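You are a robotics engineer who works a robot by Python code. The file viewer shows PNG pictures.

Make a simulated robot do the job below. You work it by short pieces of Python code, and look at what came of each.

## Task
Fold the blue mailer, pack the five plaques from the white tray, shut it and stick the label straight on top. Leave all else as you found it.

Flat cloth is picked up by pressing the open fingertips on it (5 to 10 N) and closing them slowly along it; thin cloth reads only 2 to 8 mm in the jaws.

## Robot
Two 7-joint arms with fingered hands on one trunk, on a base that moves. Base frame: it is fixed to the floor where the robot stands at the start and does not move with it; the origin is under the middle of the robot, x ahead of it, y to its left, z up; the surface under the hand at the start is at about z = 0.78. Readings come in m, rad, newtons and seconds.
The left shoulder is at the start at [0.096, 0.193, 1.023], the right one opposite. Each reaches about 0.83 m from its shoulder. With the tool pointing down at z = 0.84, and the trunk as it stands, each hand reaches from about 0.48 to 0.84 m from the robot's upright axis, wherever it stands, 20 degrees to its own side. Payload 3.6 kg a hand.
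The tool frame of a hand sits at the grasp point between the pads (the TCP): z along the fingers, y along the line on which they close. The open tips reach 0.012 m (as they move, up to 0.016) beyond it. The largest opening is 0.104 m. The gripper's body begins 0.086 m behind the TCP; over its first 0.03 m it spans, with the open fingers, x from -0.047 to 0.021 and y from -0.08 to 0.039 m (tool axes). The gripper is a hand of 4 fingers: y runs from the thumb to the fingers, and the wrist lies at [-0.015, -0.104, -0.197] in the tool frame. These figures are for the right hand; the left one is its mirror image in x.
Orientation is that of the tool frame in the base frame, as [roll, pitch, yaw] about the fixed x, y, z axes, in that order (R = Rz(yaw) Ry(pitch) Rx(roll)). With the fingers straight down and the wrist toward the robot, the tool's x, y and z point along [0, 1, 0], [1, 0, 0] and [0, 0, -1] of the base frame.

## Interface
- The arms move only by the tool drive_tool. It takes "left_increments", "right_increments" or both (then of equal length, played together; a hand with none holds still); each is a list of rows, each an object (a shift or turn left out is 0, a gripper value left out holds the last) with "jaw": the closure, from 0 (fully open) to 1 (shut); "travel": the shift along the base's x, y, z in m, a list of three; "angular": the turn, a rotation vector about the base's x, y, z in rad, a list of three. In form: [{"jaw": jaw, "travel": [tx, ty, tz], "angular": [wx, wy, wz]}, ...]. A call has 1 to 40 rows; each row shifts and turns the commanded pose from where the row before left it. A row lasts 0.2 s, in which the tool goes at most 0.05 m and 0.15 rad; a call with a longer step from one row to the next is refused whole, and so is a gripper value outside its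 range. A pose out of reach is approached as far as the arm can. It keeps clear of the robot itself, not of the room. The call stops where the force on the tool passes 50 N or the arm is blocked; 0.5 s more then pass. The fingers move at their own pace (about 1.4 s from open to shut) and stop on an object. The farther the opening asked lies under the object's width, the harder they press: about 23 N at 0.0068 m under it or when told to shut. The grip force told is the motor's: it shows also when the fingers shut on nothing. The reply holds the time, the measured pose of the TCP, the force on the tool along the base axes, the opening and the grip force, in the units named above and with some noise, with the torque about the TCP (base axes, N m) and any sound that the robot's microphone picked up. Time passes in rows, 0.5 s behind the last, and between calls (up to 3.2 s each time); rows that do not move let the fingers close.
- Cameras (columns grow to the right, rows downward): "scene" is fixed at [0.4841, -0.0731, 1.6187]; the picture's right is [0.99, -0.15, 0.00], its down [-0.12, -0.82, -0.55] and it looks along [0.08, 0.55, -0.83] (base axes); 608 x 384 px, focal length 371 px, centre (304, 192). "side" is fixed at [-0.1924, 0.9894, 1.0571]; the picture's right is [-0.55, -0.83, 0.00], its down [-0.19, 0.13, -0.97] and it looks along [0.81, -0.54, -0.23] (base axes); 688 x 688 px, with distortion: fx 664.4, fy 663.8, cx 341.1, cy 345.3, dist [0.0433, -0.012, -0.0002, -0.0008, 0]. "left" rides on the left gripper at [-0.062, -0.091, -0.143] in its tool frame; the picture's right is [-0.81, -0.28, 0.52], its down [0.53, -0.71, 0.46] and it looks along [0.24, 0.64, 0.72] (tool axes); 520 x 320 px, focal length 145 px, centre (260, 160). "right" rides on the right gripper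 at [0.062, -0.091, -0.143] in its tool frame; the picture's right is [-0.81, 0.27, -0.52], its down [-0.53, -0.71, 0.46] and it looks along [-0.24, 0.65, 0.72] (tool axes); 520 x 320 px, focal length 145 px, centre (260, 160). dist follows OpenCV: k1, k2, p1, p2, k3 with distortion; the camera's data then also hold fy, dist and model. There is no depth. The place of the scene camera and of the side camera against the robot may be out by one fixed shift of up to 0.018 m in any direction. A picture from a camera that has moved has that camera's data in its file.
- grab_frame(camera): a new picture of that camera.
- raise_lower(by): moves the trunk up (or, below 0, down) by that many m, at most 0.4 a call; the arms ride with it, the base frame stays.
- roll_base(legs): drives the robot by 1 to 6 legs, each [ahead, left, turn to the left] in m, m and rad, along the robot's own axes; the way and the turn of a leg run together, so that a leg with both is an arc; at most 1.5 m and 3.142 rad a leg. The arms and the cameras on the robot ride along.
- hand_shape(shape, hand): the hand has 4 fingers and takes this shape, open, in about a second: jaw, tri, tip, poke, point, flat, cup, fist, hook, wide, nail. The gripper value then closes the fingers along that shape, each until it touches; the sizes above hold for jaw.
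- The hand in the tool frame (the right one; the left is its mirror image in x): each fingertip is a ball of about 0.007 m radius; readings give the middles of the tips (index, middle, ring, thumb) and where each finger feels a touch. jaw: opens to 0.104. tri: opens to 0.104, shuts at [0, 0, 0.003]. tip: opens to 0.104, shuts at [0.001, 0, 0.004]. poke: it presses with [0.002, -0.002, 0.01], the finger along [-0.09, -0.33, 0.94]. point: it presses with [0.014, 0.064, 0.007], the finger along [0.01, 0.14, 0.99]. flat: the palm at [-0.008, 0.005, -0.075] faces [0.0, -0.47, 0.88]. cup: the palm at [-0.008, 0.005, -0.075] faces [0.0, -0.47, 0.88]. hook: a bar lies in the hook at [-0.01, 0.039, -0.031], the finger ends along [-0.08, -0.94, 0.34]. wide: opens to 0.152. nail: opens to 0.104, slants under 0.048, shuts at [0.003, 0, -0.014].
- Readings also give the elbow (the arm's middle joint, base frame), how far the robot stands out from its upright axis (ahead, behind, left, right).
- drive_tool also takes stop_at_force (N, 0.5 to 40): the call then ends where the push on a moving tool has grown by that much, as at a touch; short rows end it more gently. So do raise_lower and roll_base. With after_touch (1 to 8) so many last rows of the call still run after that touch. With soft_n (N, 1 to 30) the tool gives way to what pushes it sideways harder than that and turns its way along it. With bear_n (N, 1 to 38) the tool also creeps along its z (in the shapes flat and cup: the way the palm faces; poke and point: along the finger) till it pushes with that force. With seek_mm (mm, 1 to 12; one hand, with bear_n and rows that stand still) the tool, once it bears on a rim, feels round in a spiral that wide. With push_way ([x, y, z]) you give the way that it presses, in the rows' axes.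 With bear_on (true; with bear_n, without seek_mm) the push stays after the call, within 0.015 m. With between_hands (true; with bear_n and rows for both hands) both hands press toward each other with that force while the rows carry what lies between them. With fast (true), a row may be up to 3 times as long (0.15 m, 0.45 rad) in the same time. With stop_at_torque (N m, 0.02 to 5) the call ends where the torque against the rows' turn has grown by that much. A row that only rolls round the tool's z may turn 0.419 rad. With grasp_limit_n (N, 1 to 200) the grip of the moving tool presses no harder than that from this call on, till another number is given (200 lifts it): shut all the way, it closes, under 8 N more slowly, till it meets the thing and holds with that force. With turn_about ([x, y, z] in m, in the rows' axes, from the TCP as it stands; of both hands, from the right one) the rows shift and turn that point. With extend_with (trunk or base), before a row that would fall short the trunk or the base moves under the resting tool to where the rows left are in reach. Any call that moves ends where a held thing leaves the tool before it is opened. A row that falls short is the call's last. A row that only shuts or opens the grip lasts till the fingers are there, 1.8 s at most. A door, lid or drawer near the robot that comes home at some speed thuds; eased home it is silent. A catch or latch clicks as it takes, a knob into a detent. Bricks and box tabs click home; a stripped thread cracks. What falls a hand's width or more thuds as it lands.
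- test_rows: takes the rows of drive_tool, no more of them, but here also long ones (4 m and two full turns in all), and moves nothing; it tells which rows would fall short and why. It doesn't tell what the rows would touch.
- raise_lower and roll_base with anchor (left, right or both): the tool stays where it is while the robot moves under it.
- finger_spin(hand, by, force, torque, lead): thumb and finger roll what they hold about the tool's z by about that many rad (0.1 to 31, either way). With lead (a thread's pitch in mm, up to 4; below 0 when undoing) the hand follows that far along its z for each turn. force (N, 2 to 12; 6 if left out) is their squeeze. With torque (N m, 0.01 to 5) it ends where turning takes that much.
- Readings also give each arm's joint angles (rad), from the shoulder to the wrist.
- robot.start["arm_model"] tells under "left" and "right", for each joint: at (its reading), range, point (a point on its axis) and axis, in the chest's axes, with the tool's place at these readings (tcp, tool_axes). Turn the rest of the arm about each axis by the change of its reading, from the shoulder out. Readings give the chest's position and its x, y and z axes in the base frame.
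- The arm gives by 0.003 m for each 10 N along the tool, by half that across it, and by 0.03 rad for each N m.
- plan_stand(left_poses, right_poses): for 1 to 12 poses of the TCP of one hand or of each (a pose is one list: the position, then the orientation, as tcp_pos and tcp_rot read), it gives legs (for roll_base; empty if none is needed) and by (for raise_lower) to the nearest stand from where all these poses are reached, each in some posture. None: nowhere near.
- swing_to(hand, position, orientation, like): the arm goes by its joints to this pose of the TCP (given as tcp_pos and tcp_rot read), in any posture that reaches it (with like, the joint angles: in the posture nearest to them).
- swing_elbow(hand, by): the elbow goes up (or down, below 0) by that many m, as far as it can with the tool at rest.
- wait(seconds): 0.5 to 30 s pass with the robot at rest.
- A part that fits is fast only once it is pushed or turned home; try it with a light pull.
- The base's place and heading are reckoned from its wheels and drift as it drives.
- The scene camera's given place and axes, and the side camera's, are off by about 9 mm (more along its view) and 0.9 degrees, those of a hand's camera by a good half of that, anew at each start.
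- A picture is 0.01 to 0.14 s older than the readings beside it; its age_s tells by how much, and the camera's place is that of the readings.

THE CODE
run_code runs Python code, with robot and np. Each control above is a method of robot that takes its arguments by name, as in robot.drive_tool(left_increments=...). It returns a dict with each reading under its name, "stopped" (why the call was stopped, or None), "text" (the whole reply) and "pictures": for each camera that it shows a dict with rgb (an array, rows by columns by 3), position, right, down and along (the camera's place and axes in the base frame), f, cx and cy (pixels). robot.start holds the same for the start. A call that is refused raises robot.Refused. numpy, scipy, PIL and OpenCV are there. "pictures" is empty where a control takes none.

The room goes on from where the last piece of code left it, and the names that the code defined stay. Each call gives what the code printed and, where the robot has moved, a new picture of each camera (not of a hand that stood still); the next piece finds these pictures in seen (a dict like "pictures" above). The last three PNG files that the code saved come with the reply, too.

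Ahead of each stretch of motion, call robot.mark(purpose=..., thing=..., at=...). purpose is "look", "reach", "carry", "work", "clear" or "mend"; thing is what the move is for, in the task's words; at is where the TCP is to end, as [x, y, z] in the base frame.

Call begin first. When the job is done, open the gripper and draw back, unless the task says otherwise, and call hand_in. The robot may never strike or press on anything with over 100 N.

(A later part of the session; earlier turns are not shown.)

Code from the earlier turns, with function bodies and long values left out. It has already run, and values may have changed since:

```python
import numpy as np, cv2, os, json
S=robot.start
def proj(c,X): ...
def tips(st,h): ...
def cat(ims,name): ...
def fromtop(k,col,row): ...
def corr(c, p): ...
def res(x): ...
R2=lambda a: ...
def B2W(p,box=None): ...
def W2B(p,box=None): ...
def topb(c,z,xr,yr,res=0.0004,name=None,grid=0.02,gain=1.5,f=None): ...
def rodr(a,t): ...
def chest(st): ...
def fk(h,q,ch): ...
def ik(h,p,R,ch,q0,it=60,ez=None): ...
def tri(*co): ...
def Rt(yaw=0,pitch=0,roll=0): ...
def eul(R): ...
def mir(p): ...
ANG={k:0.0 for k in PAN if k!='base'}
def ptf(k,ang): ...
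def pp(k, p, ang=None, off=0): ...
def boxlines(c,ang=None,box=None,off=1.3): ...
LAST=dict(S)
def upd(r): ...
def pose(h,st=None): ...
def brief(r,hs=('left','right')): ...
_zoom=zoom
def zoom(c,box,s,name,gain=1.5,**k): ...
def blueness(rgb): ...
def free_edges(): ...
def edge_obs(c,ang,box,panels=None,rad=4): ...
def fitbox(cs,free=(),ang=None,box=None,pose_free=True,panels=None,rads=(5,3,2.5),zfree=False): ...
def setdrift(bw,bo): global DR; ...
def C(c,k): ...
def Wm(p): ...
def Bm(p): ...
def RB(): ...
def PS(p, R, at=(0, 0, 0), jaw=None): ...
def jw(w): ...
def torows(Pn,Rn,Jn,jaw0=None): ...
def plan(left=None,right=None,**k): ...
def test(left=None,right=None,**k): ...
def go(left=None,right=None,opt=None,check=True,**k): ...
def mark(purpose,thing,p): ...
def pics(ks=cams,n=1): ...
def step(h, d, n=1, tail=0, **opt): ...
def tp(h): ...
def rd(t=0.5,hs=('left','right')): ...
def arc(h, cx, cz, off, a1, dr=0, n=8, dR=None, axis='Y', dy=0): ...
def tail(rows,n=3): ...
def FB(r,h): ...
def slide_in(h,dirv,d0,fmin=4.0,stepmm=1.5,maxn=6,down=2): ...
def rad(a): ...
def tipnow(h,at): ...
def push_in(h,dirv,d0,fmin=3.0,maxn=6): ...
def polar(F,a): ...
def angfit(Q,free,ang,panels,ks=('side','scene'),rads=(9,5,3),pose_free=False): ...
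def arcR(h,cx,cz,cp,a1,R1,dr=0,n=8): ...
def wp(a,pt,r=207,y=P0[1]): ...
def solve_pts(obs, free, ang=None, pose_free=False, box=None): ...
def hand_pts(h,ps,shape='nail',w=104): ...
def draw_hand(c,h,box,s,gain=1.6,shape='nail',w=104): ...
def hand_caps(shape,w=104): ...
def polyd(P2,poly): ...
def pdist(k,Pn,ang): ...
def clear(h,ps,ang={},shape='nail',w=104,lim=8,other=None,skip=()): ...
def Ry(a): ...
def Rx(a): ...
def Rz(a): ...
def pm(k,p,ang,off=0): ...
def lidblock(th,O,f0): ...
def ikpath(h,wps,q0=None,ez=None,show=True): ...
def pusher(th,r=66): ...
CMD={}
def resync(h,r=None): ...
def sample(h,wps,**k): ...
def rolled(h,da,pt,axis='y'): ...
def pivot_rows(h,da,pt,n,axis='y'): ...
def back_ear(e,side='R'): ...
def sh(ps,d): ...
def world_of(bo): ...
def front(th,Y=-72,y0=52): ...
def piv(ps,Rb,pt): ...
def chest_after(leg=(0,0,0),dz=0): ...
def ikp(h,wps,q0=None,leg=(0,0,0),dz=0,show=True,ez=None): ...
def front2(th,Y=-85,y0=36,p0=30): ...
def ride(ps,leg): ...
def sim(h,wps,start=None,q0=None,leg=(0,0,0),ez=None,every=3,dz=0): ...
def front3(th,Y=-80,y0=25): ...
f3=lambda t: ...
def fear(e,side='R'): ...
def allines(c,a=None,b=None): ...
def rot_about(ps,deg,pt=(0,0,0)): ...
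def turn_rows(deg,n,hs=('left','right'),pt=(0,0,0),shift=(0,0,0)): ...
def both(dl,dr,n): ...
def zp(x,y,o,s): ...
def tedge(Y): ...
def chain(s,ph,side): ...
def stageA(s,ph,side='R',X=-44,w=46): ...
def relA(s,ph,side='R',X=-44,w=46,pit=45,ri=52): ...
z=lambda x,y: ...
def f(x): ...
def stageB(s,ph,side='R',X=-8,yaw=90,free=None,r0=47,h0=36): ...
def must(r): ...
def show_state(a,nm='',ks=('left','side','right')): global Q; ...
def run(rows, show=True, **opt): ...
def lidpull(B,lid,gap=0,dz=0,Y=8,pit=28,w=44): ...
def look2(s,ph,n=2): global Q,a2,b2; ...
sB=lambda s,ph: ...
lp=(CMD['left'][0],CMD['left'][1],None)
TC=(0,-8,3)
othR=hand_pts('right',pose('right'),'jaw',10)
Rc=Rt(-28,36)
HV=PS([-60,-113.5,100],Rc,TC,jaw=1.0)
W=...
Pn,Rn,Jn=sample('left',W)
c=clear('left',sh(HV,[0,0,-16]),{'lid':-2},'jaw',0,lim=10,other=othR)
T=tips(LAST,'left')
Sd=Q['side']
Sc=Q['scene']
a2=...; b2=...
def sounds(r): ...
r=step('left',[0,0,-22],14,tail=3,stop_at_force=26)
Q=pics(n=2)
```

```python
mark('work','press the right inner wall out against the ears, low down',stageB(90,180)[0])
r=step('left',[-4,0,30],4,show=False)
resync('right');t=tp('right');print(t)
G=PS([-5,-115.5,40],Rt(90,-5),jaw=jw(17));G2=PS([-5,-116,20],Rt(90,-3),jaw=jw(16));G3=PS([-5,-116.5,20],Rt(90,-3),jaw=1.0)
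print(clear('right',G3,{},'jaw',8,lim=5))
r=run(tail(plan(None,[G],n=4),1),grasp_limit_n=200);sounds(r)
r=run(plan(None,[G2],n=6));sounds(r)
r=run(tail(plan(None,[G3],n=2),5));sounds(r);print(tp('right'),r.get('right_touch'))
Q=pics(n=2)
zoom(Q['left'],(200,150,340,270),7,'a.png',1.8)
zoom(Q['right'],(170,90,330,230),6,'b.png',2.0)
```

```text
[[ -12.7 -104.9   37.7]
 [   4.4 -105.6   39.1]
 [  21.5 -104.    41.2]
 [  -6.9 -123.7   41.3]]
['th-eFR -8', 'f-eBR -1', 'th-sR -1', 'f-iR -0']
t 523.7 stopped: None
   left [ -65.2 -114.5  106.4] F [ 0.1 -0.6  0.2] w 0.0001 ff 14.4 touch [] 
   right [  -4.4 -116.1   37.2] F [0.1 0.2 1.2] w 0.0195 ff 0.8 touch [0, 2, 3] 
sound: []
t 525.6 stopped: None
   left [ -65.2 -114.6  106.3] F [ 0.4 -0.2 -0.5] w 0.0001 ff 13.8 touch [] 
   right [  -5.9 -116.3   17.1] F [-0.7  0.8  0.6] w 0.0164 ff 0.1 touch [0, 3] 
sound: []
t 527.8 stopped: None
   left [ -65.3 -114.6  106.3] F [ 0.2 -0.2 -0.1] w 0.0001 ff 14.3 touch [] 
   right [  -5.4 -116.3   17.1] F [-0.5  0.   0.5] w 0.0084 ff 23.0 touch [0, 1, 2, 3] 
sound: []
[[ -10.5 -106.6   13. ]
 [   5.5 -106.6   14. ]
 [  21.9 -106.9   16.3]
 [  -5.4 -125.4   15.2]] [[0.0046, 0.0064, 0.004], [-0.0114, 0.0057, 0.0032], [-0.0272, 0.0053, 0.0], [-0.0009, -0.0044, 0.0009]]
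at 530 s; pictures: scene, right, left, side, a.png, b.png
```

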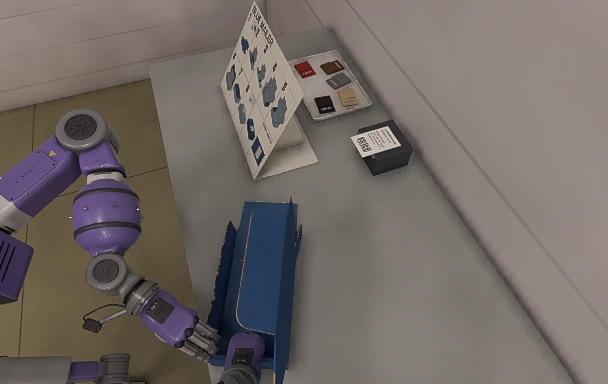

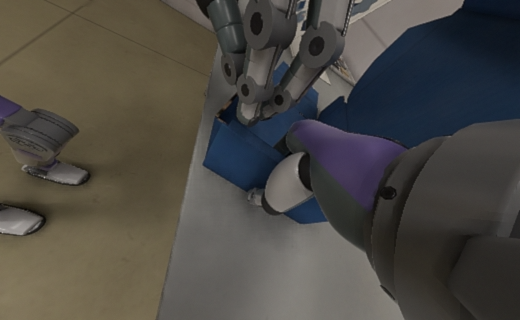

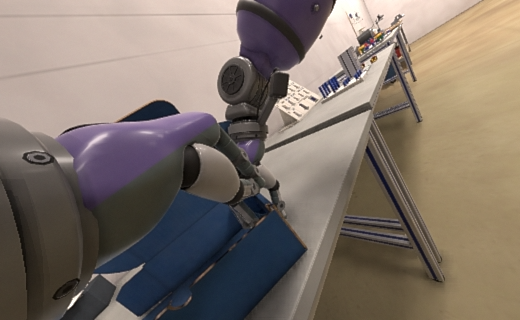

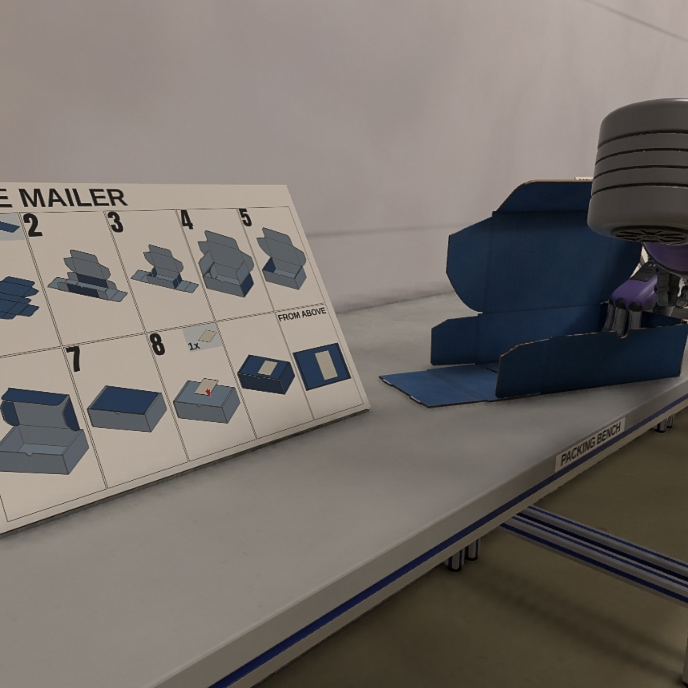

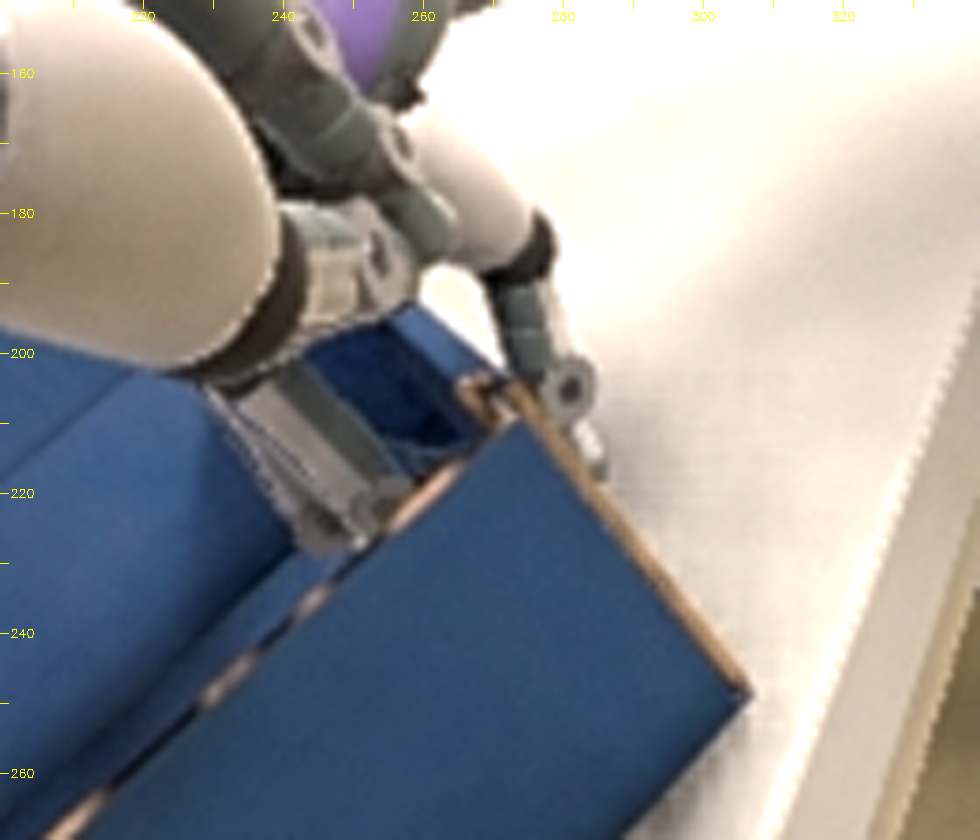

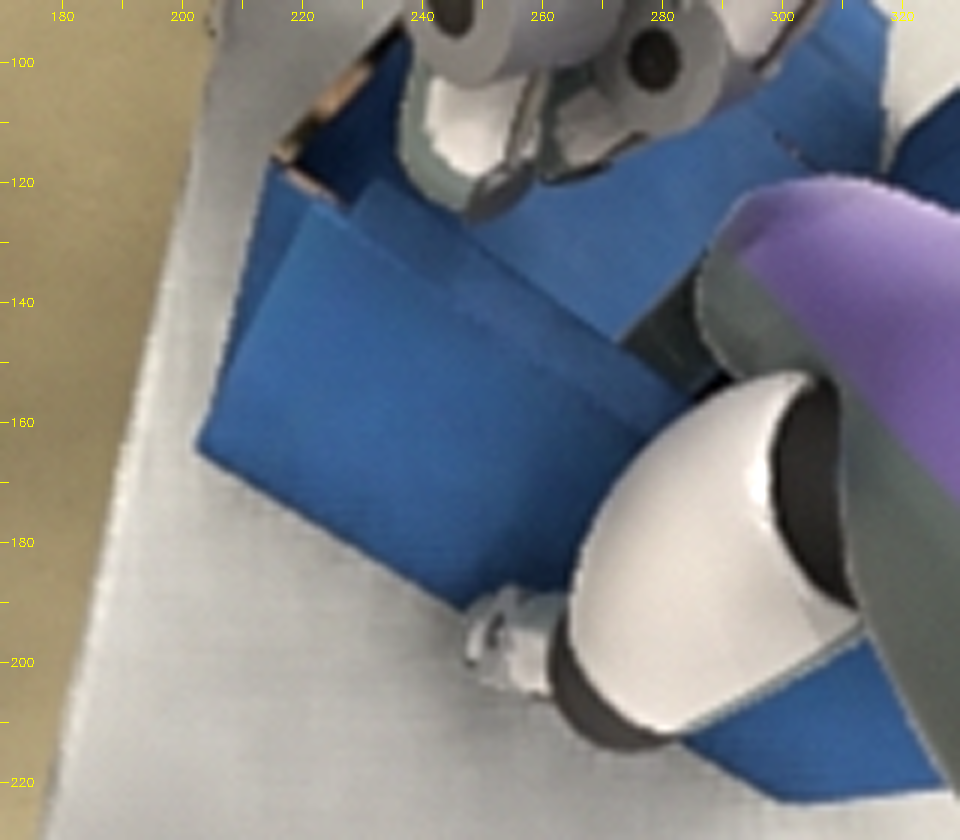

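```python
Q=pics(n=2)
a2,b2=fitbox([Q['side'],Q['scene']],free=['F','B','lid'],panels=['sL','iL','tL','F','eFL','lid','wL','wR','eBL'],rads=(9,6,4,3))
BOX=b2;print(tp('left'),tp('right'))
mark('work','press the top of the right double wall down',sh(HV,[-5,0,-22]))
r=run({'right_increments':[dict(travel=[0,0,0],jaw=1.0)]},grasp_limit_n=10);sounds(r)
t=tp('left')[3];yy=tp('right')[1,1]-8.5
r=step('left',[-60-t[0],np.clip(yy+0.5-t[1],-4,4),-8],2,show=False)
r=step('left',[0,0,-32],16,tail=3,stop_at_force=34);sounds(r);print(tp('left'),LAST.get('left_touch'),tp('right'))
Q=pics(n=2)
zoom(Q['left'],(200,150,340,270),7,'a.png',1.8)
zoom(Q['right'],(170,90,330,230),6,'b.png',2.0)
```

```text
fit n [79, 116] rms 1.04 dxy,yaw,z [ 3.78 -3.21 -1.5   0.  ] {'F': np.float64(84.8), 'B': np.float64(86.6), 'lid': np.float64(6.4)}
[[ -62.4 -120.8  105.8]
 [ -55.5 -107.1  105.7]
 [ -53.9  -89.9  106.5]
 [ -64.  -112.2  106.7]] [[ -12.1 -104.5   13. ]
 [   3.9 -104.1   14. ]
 [  20.3 -103.9   16.3]
 [  -6.5 -123.1   15.2]]
t 535.6 stopped: None
   left [ -66.5 -113.9  106.2] F [-0.1 -0.1  0.2] w 0.0001 ff 14.3 touch [] 
   right [  -6.5 -113.9   17. ] F [-0.1 -0.1  0.4] w 0.0095 ff 11.2 touch [0, 1, 2, 3] 
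sound: []
  >> ["stopped in row 17 (left hand): the force on the tool changed by as much as was asked; the commanded pose now lies on the row's line, as far along as the tool got"]
t 541.4 stopped: stopped in row 17 (left hand): the force on the tool changed by as much as was asked; the commanded pose now lies on the row's line, as far along as the tool got
   left [ -63.6 -114.6   90.3] F [0.4 0.8 8.3] w 0.0001 ff 4.8 touch [] 
   right [  -6.5 -114.2   16.8] F [-1.   0.2  2.8] w 0.0091 ff 9.9 touch [0, 1, 2, 3] 
sound: ["stopped in row 17 (left hand): the force on the tool changed by as much as was asked; the commanded pose now lies on the row's line, as far along as the tool got"]
[[ -61.5 -123.3   89.2]
 [ -51.1 -107.5   90.5]
 [ -49.5  -91.5   92.1]
 [ -60.7 -113.    91. ]] None [[ -14.1 -104.5   11.7]
 [   4.1 -103.4   14.6]
 [  20.  -103.7   16. ]
 [  -5.2 -124.1   15.5]]
at 541 s; pictures: scene, left, side, a.png, b.png
```

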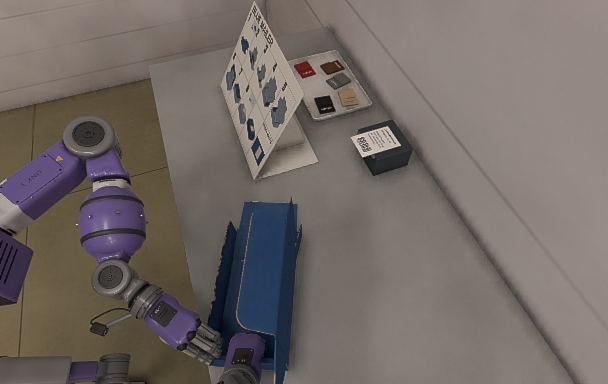

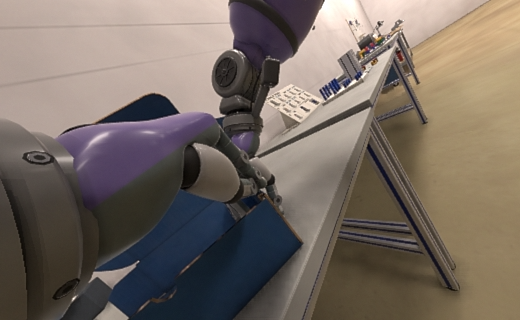

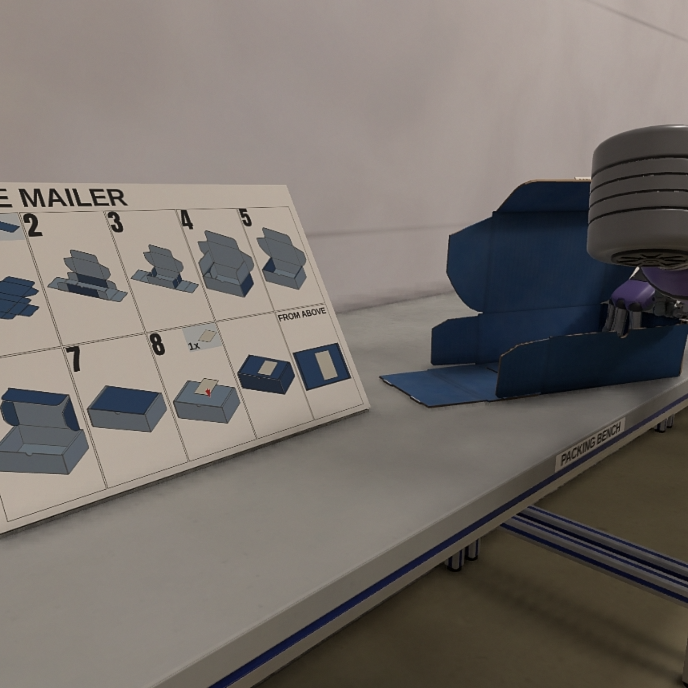

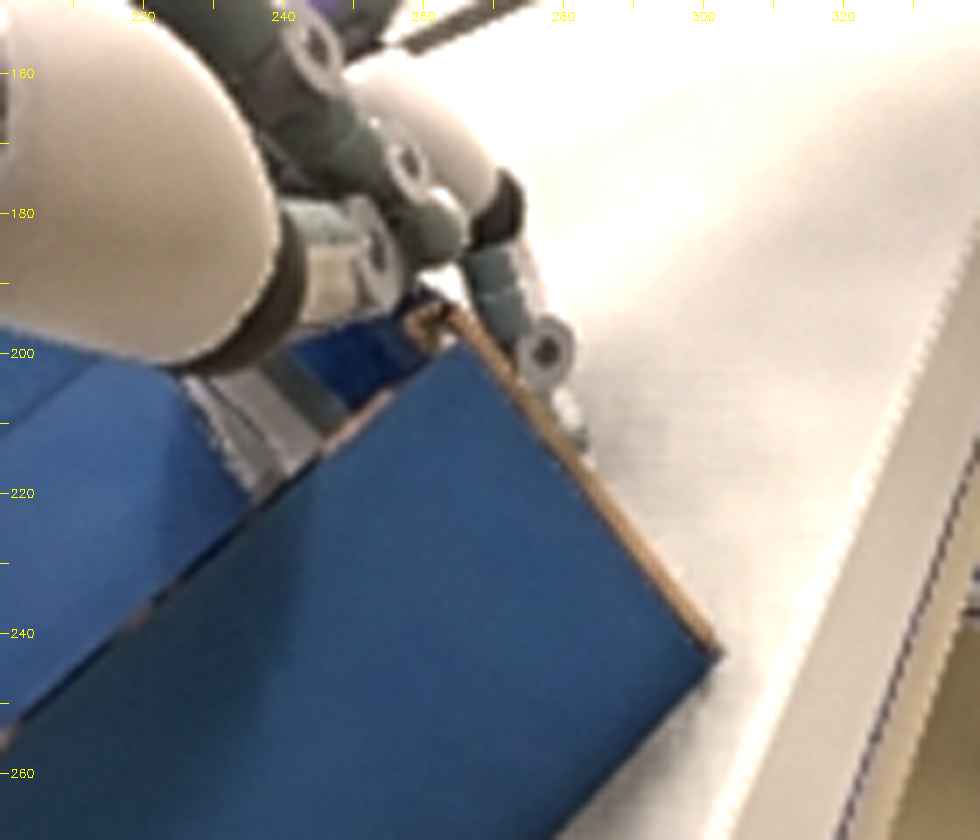

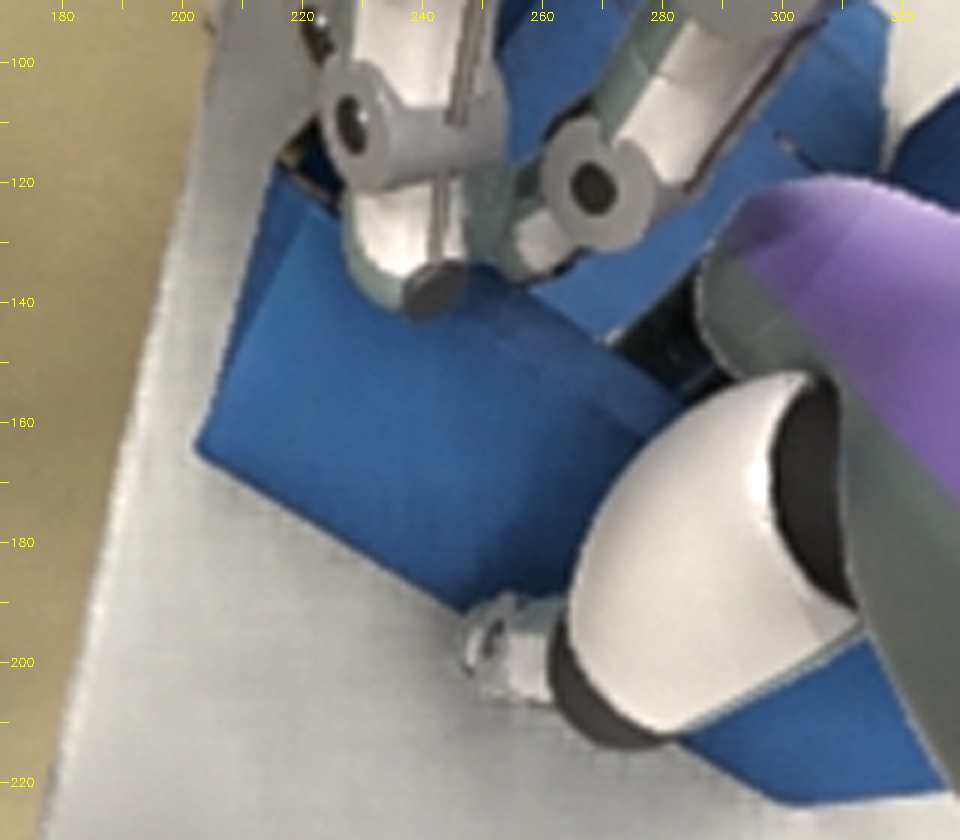

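```python
resync('left');lp=(CMD['left'][0],CMD['left'][1],None);t=tp('left');print(t)
mark('mend','push the front wall fully upright',sh(lp,[-30,5,-22]))
W=[sh(lp,[-6,0,12]),sh(lp,[-45,3,8]),sh(lp,[-54,5,-22])]
assert test(W,None)
r=run({'right_increments':[dict(travel=[0,0,-0.002],jaw=1.0)]},grasp_limit_n=6,show=False)
r=must(run(plan(W,None,v=0.02),show=False));print(tp('left'))
r=step('left',[24,0,0],10,tail=2,stop_at_force=9);sounds(r);print(tp('left'),tp('right'))
Q=pics(n=2)
a2,b2=fitbox([Q['side'],Q['scene']],free=['F','B','lid'],ang={'F':89},panels=['sL','iL','tL','F','eFL','lid','wL','wR','eBL'],rads=(9,6,4,3))
zoom(Q['left'],(200,110,340,270),6,'a.png',1.8)
zoom(Q['right'],(170,90,330,230),6,'b.png',2.0)
```

```text
[[ -61.5 -123.3   89.2]
 [ -51.1 -107.5   90.5]
 [ -49.5  -91.5   92.1]
 [ -60.7 -113.    91. ]]
3 rows: ['left hand would fall short: row 2 (row 2: joint 4 at its end (1 is at the shoulder); short by 0.017 m and 0.0 rad; the last pose is in reach with the trunk moved by 0.05 m; with extend_with the robot looks for a place from which the rows are in reach)']
Traceback (most recent call last):
  File "code119", line 4, in <module>
    assert test(W,None)
           ~~~~^^^^^^^^
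AssertionError
at 541 s; pictures: scene, side
```

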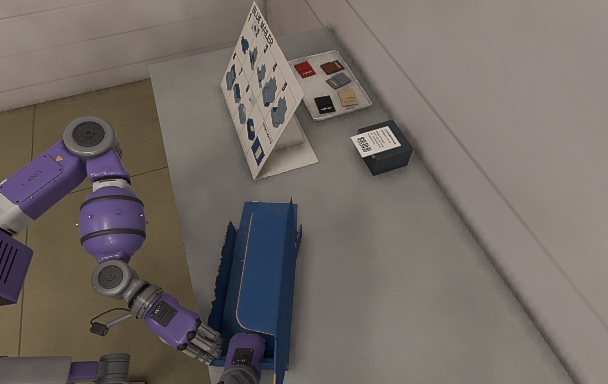

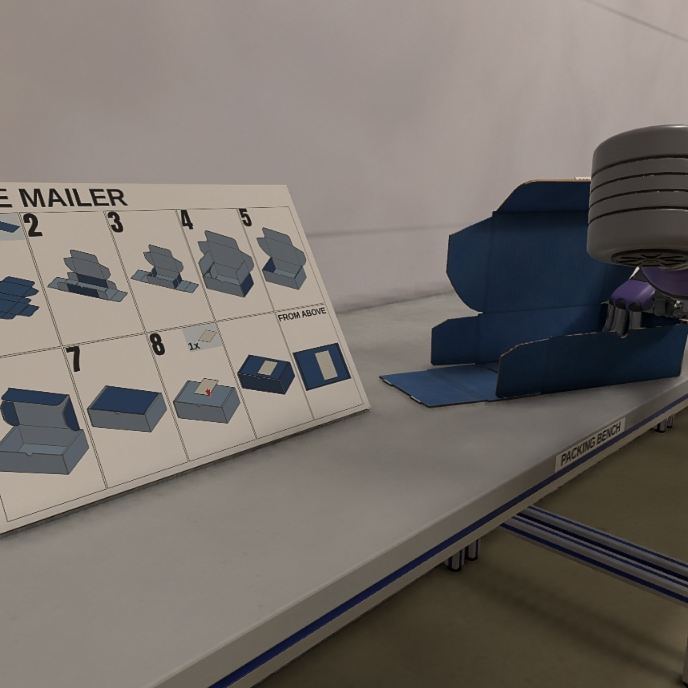

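```python
Rc=Rt(-26,32)
def lhold(w,p): return PS(p,Rc,(-6,w/2+7,4),jaw=jw(w))
def thumb(ps,w): return Bm(ps[0]+ps[1]@np.array([0,-(w/2+7.5),2.5])/1000)
W=[lhold(14,[-56,-116,104]),lhold(44,[-56,-114,112]),lhold(46,[-56,-114,93])];W2=[lhold(22,[-56,-114,92])]
othR=hand_pts('right',pose('right'),'jaw',8)
for ps,w in zip(W+W2,(14,44,46,22)):print(thumb(ps,w).round(),clear('left',ps,{'eFR':90,'F':84.8},'jaw',w,lim=8,other=othR))
print(test(W+W2+[sh(W2[0],[0,0,-15])],None))
```

```text
[ -76. -100.   90.] ['th-F 6', 'f-other palm 6']
[-99. -87.  82.] ['th-F 8', 'f-other palm 8']
[-100.  -86.   62.] ['f-sR 7', 'f-tR 6', 'f-iR 6', 'f-other palm 4']
[-82. -95.  74.] ['th-F -8', 'f-eFR 7', 'f-sR 6', 'f-tR 5', 'f-iR 5', 'f-other palm 4']
7 rows: ['every row is in reach']
True
at 541 s; pictures: scene, side
```

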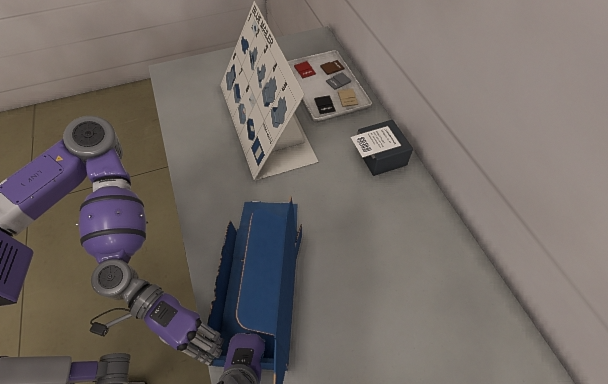

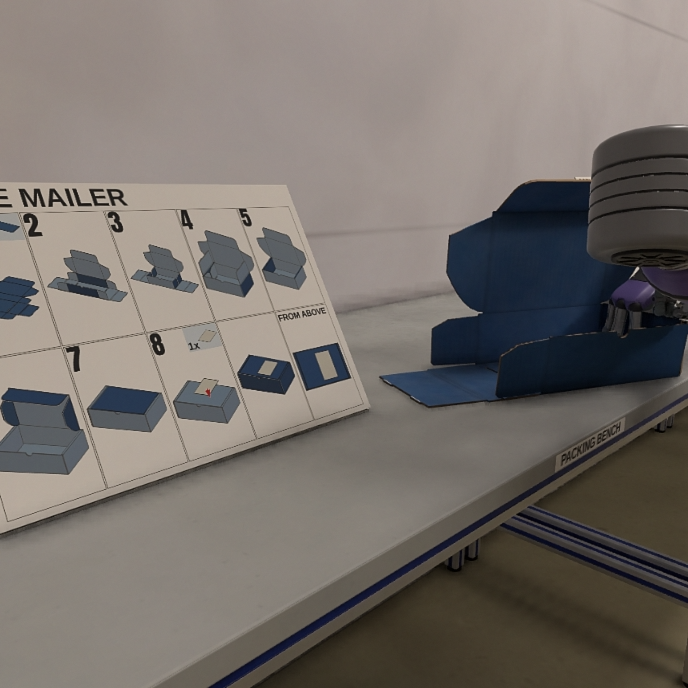

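```python
Rc=Rt(-26,38)
W=[lhold(14,[-60,-116,106]),lhold(42,[-60,-114,118]),lhold(44,[-60,-114,93])];W2=[lhold(20,[-60,-114,90.5])]
for ps,w in zip(W+W2,(14,42,44,20)):print(thumb(ps,w).round(),clear('left',ps,{'eFR':90,'F':84.8},'jaw',w,lim=8,other=othR))
if not test(W+W2,None):
    Rc=Rt(-32,37);W=[lhold(14,[-60,-116,106]),lhold(42,[-59,-114,116]),lhold(44,[-59,-114,93])];W2=[lhold(22,[-60,-114,90.5])];assert test(W+W2,None)
r=run({'right_increments':[dict(travel=[0,0,-0.002],jaw=1.0)]},grasp_limit_n=6,show=False)
r=must(run(plan(W,None,v=0.02),show=False));print(tp('left'))
r=run(tail(plan(W2,None,n=8),3));sounds(r);print(tp('left'),tp('right'))
Q=pics(n=2)
a2,b2=fitbox([Q['side'],Q['scene']],free=['F','B','lid'],ang={'F':89},panels=['sL','iL','tL','F','eFL','lid','wL','wR','eBL'],rads=(9,6,4,3))
zoom(Q['left'],(200,110,340,270),6,'a.png',1.8)
zoom(Q['right'],(170,90,330,230),6,'b.png',2.0)
```

```text
[ -78. -100.   90.] ['th-F 4', 'f-other palm 10']
[-98. -89.  84.] ['th-F 8', 'f-other palm 15']
[-100.  -88.   58.] ['f-sR 7', 'f-tR 6', 'f-iR 6', 'f-other palm 8']
[-83. -96.  70.] ['th-F -9', 'f-eFR 6', 'f-sR 5', 'f-tR 3', 'f-iR 3', 'f-other palm 8']
7 rows: ['every row is in reach']
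[[ -63.8 -113.6   90.2]
 [ -57.8  -97.6   90. ]
 [ -52.1  -82.2   92.9]
 [-101.7  -87.9   57.6]]
t 546.3 stopped: None
   left [ -73.5 -100.5   80.1] F [-0.9 -0.2  1.4] w 0.0208 ff 4.9 touch [0, 3] 
   right [  -5.7 -114.6   14.9] F [-1.1  0.5  3.9] w 0.0091 ff 6.5 touch [0, 1, 2, 3] 
sound: []
[[ -62.2 -113.4   88.6]
 [ -55.8  -97.3   86.8]
 [ -51.8  -79.5   87.6]
 [ -82.   -96.6   71.4]] [[ -12.6 -105.1   10.2]
 [   5.3 -103.4   11.1]
 [  20.8 -104.2   14.1]
 [  -5.7 -124.2   12.7]]
fit n [72, 110] rms 1.01 dxy,yaw,z [ 1.07 -0.98  0.29  0.  ] {'F': np.float64(90.0), 'B': np.float64(87.0), 'lid': np.float64(5.9)}
at 546 s; pictures: scene, left, side, a.png, b.png
```

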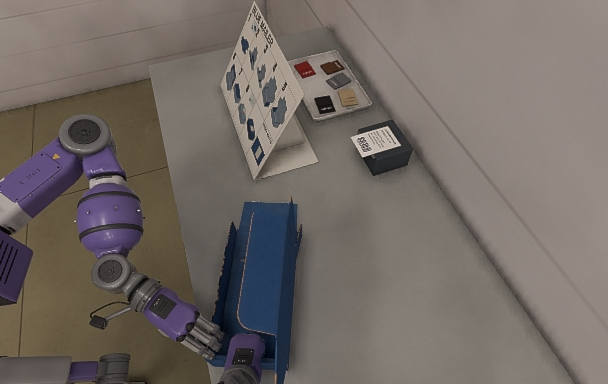

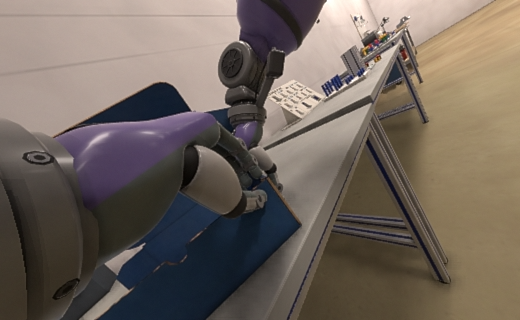

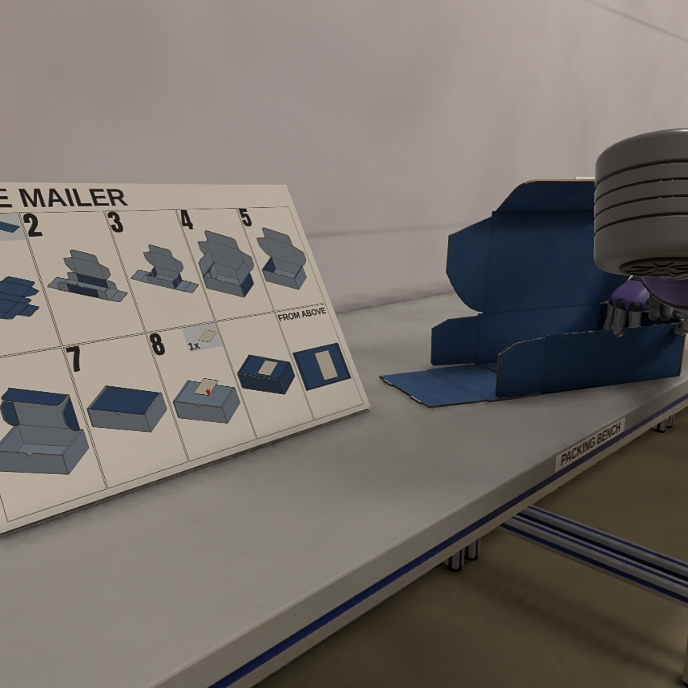

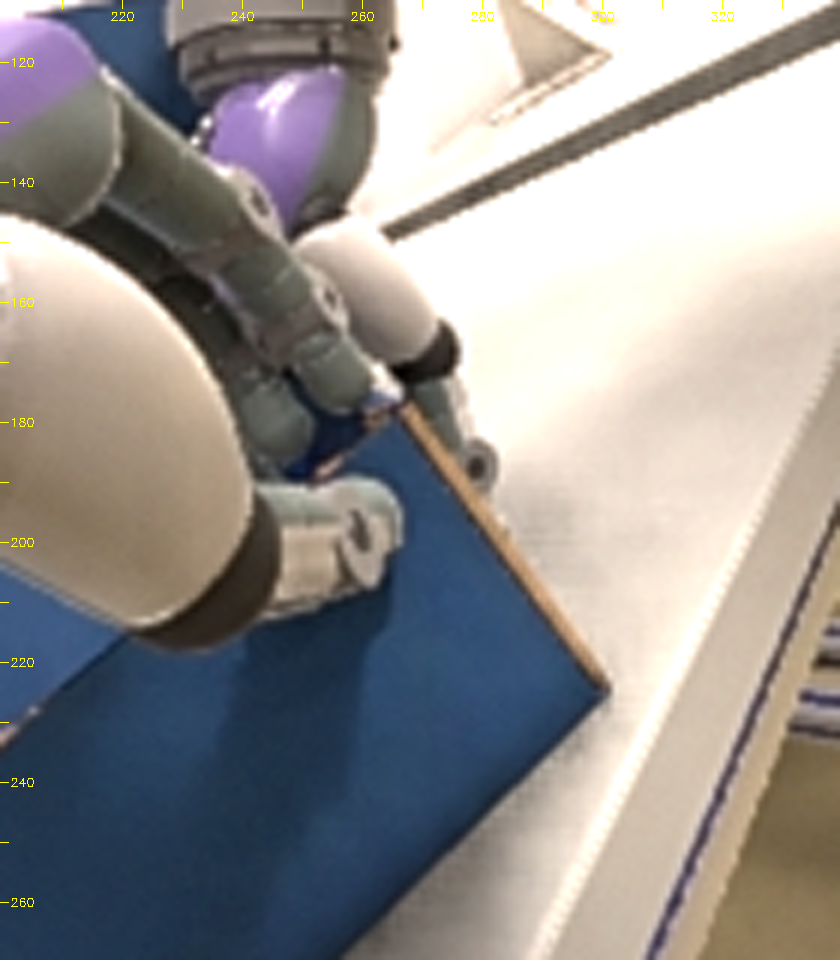

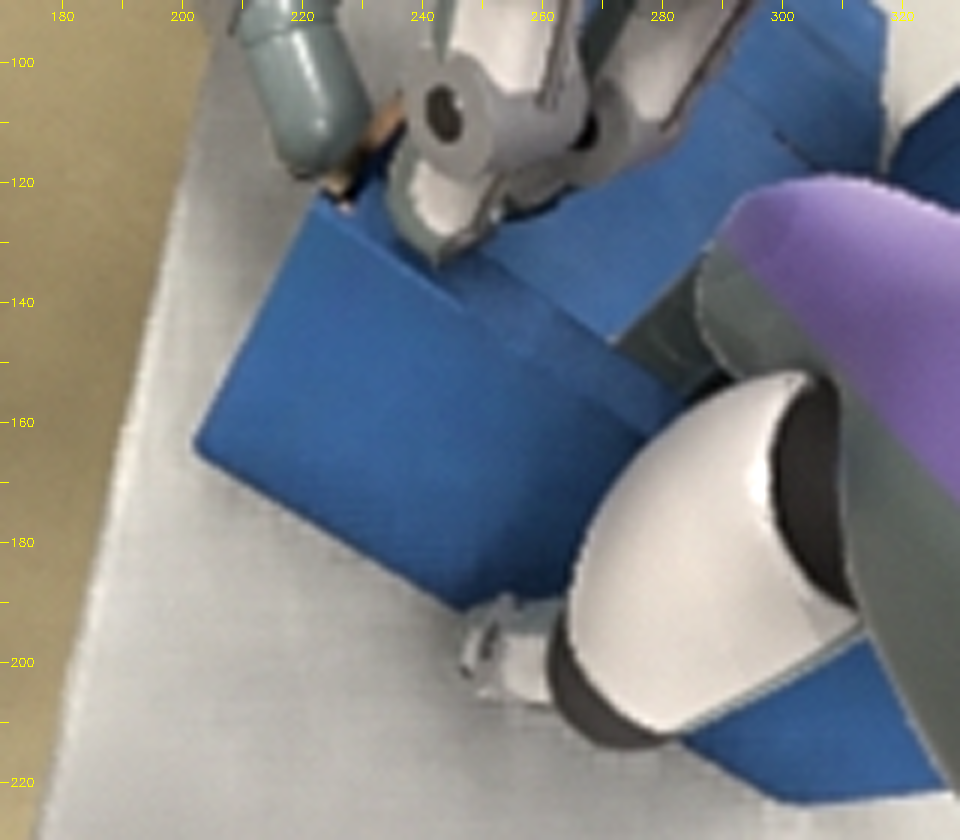

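```python
mark('work','press the top of the right double wall down',sh(pose('left'),[0,-2,-6]))
r=run({'right_increments':[dict(travel=[0,0,0],jaw=1.0)]},grasp_limit_n=16,show=False);sounds(r)
r=step('left',[0,-3,1],1,show=False)
r=step('left',[0,0,-18],9,tail=3);sounds(r);print(tp('left'),LAST.get('left_touch'),tp('right'))
Q=pics(n=2)
zoom(Q['left'],(200,110,340,270),6,'a.png',1.8)
zoom(Q['right'],(170,90,330,230),6,'b.png',2.0)
```

```text
sound: []
  >> ['stopped in row 1 (left hand): the held thing left the tool; the commanded pose is now the measured one']
  !! left off its command by [-0.7  0.2  9.9]
t 551.8 stopped: None
   left [ -72.3 -104.5   76.1] F [-4.1 -0.1 18.6] w 0.0209 ff 0.1 touch [0] 
   right [  -4.7 -115.2   16.4] F [ 2.8 -0.   0.2] w 0.0091 ff 15.3 touch [0, 1, 2, 3] 
sound: []
[[ -58.1 -117.9   85.5]
 [ -52.4 -101.9   84.5]
 [ -48.3  -84.8   86.9]
 [ -82.9  -98.7   62.6]] [[-0.0026, 0.0195, 0.0107], None, None, None] [[ -10.8 -105.6   12.6]
 [   6.5 -105.1   12.4]
 [  23.3 -104.7   15.3]
 [  -4.5 -123.9   14.5]]
at 552 s; pictures: scene, left, side, a.png, b.png
```

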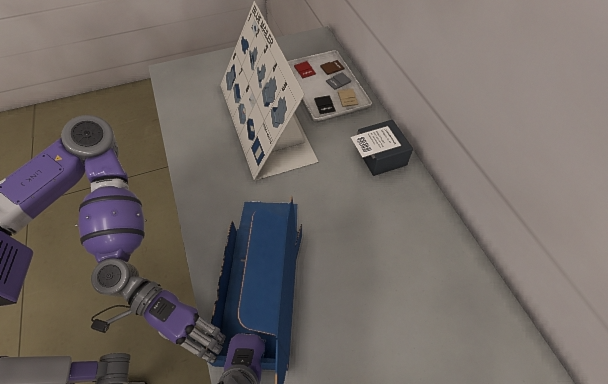

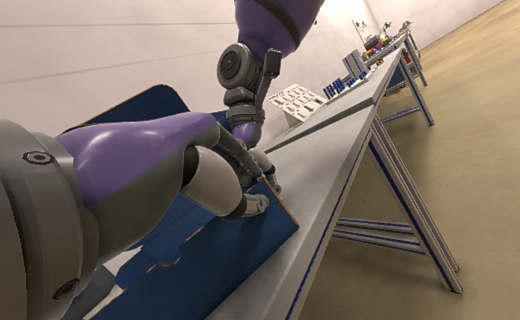

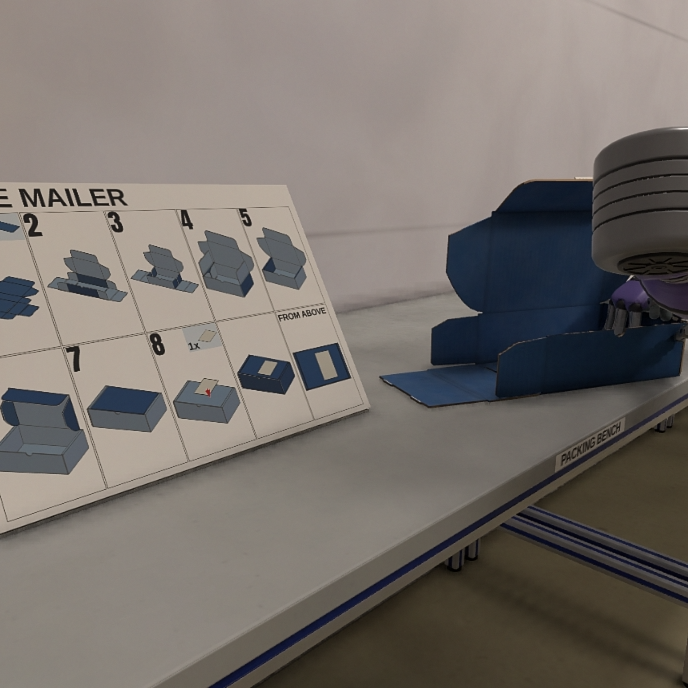

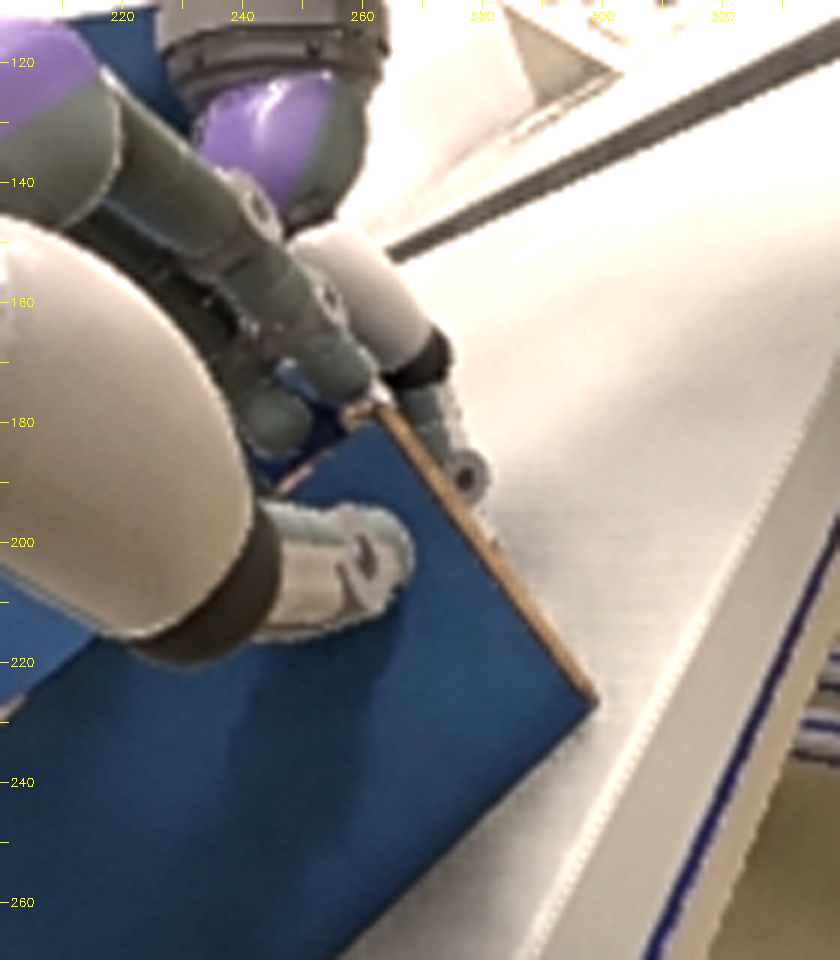

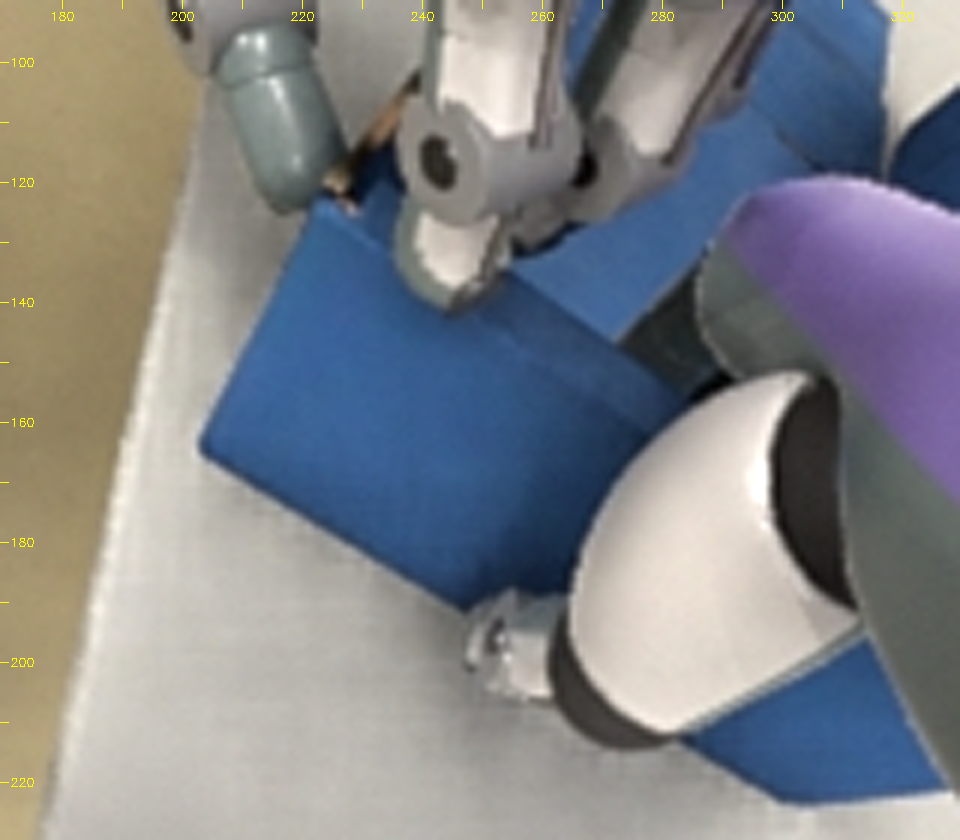

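```python
print([(k,v) for k,v in LAST.items() if k not in S]);print(list(S.keys()))
VW=PS([-8,-12,34],Rt(0,0),jaw=jw(20))
othR=hand_pts('right',pose('right'),'jaw',8)
resync('left');lp=(CMD['left'][0],CMD['left'][1],None)
W=[sh((lp[0],lp[1],jw(30)),[-3,2,20]),sh(lp,[-3,25,42]),PS([-25,-25,112],Rt(-12,16)),PS([-8,-12,85],Rt(0,3),jaw=jw(20)),VW]
Pn,Rn,Jn=sample('left',W)
for i in range(len(Pn)):
    c=clear('left',(Pn[i],Rn[i].as_matrix()),{'F':90,'eFR':90},'jaw',104*(1-Jn[i]),lim=8,other=othR)
    if c:print(i,Bm(Pn[i]).round(),c)
print(test(W,None))
```

```text
[("left joints allow a turn about the tool's z of", [2.793, -1.222]), ("right joints allow a turn about the tool's z of", [0.349, -1.047]), ('stopped in row 7 (left hand)', "the force on the tool changed by as much as was asked; the commanded pose now lies on the row's line, as far along as the tool got"), ('stopped in row 6 (right hand)', "the force on the tool changed by as much as was asked; the commanded pose now lies on the row's line, as far along as the tool got"), ('stopped in row 7 (right hand)', 'the held thing left the tool; the commanded pose is now the measured one'), ('stopped in row 9 (right hand)', "the force on the tool changed by as much as was asked; the commanded pose now lies on the row's line, as far along as the tool got"), ('stopped in row 12 (right hand)', "the force on the tool changed by as much as was asked; the commanded pose now lies on the row's line, as far along as the tool got"), ('stopped in row 11 (right hand)', "the force on the tool changed by as much as was asked; the commanded pose now lies on the row's line, as far along as the tool got"), ('cut short', 'leg 1'), ('right hand out of reach, approached as far as the arm can', 'row 11 (row 11: joint 4 at its end (1 is at the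 shoulder); short by 0.017 m and 0.052 rad)'), ('stopped in row 3 (left hand)', 'the held thing left the tool; the commanded pose is now the measured one'), ('stopped in row 8 (right hand)', 'the held thing left the tool; the commanded pose is now the measured one'), ('stopped in row 17 (left hand)', "the force on the tool changed by as much as was asked; the commanded pose now lies on the row's line, as far along as the tool got"), ('stopped in row 1 (left hand)', 'the held thing left the tool; the commanded pose is now the measured one'), ('left_mean force', [-4.0, 0.78, 18.57]), ('left_touch', [[-0.0026, 0.0195, 0.0107], None, None, None]), ('right_mean force', [2.72, -0.59, 0.17]), ('right_touch', [[0.0061, 0.0058, 0.0029], [-0.011, 0.0046, 0.0032], [-0.0273, 0.0053, 0.001], [-0.0001, -0.0042, 0.0014]])]
['stopped', 'text', 'time_s', 'left_tcp_pos', 'left_tcp_rot', 'left_force', 'left_moment', 'left_gripper_width', 'left_finger_force', 'left_shape', 'left_fingertips', 'left_joint angles', 'left_elbow', 'right_tcp_pos', 'right_tcp_rot', 'right_force', 'right_moment', 'right_gripper_width', 'right_finger_force', 'right_shape', 'right_fingertips', 'right_joint angles', 'right_elbow', 'trunk travel left (down, up)', 'robot x, y, heading', 'stands out', 'chest position', 'chest axes', 'pictures', 'arm_model']
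0 [ -70. -105.   71.] ['th-F -4', 'f-F 8', 'f-eFR -4', 'f-sR -6', 'f-tR -8', 'th-iR 7', 'f-iR -5', 'f-other palm 12']
1 [ -73. -104.   89.] ['th-F 2', 'f-other palm 9']
2 [-74. -89. 109.] ['f-other palm 19']
3 [-71. -73. 113.] ['f-other palm 22']
4 [-63. -60. 113.] ['f-other palm 19']
5 [-52. -47. 113.] ['f-other palm 14']
6 [-39. -36. 113.] ['f-other palm 15']
7 [-28. -28. 112.] ['f-other palm 22']
8 [-21. -21. 110.] ['f-other palm 26']
9 [-14. -16. 104.] ['f-other palm 30']
10 [ -9. -13.  93.] ['f-other palm 34']
11 [ -8. -12.  81.] ['f-other palm 35']
12 [ -8. -12.  58.] ['f-other palm 34']
13 [ -8. -12.  34.] ['palm-other palm 29']
13 rows: ['every row is in reach']
True
at 552 s; pictures: scene, side
```

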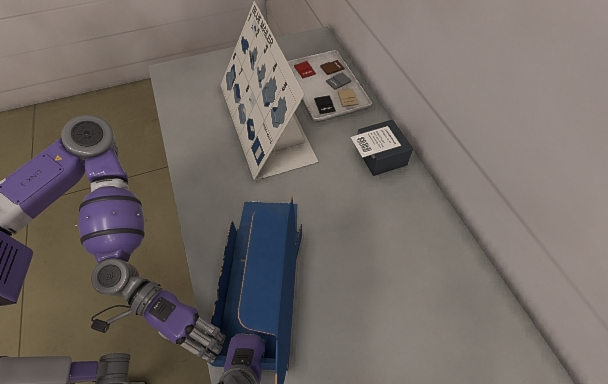

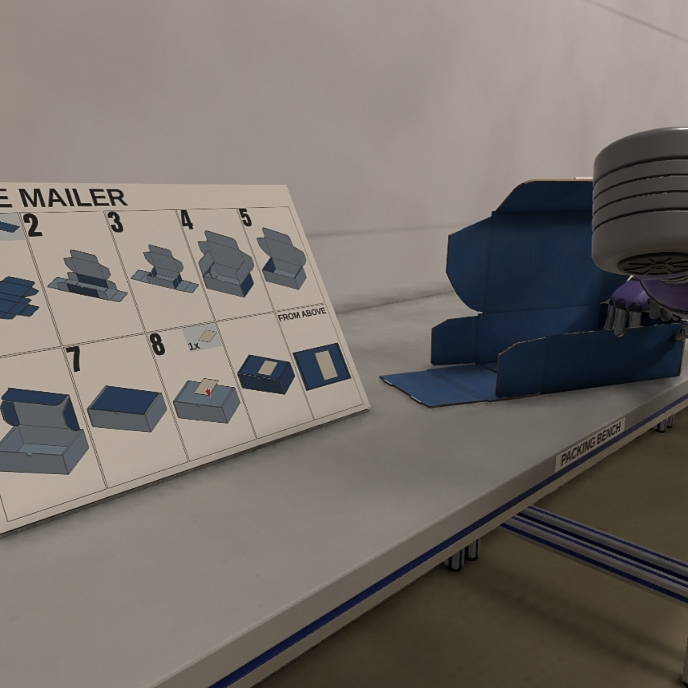

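```python
import inspect
P=pics(n=4)
print({k:v['rgb'].shape for k,v in P.items()})
from PIL import Image
for k in ['scene','side','left','right']:
    Image.fromarray(P[k]['rgb'].astype(np.uint8)).save(k+'_raw.png')
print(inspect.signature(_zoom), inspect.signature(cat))
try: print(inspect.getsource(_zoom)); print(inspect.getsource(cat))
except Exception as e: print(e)
zoom(P['left'],(0,0,520,320),2,'a.png',1.5)
zoom(P['right'],(0,0,520,320),2,'b.png',1.5)
zoom(P['scene'],(100,100,450,384),3,'c.png',1.3)
```

```text
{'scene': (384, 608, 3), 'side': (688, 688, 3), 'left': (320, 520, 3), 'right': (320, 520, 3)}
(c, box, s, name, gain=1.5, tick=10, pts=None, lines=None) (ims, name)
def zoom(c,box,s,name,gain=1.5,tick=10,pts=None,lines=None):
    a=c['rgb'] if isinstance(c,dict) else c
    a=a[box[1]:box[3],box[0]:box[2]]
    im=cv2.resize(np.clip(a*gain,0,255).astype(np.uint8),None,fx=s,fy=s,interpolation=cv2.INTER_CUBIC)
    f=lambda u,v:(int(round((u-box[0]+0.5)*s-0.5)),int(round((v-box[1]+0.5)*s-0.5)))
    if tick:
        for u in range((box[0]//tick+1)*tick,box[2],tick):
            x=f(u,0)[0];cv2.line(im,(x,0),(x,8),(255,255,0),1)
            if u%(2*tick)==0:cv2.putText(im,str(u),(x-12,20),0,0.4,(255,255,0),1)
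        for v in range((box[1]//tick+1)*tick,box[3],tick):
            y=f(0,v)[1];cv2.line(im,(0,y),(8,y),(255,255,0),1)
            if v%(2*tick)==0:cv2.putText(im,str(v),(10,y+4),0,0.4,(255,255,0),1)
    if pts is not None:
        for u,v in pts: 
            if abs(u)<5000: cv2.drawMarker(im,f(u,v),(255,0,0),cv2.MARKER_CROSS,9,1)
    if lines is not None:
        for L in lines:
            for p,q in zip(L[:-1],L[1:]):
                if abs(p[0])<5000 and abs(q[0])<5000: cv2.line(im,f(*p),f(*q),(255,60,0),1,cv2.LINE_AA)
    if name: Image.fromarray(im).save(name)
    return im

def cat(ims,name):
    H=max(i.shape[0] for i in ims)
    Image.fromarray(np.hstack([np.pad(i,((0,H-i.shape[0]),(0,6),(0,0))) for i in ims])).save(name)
at 552 s; pictures: a.png, b.png, c.png
```

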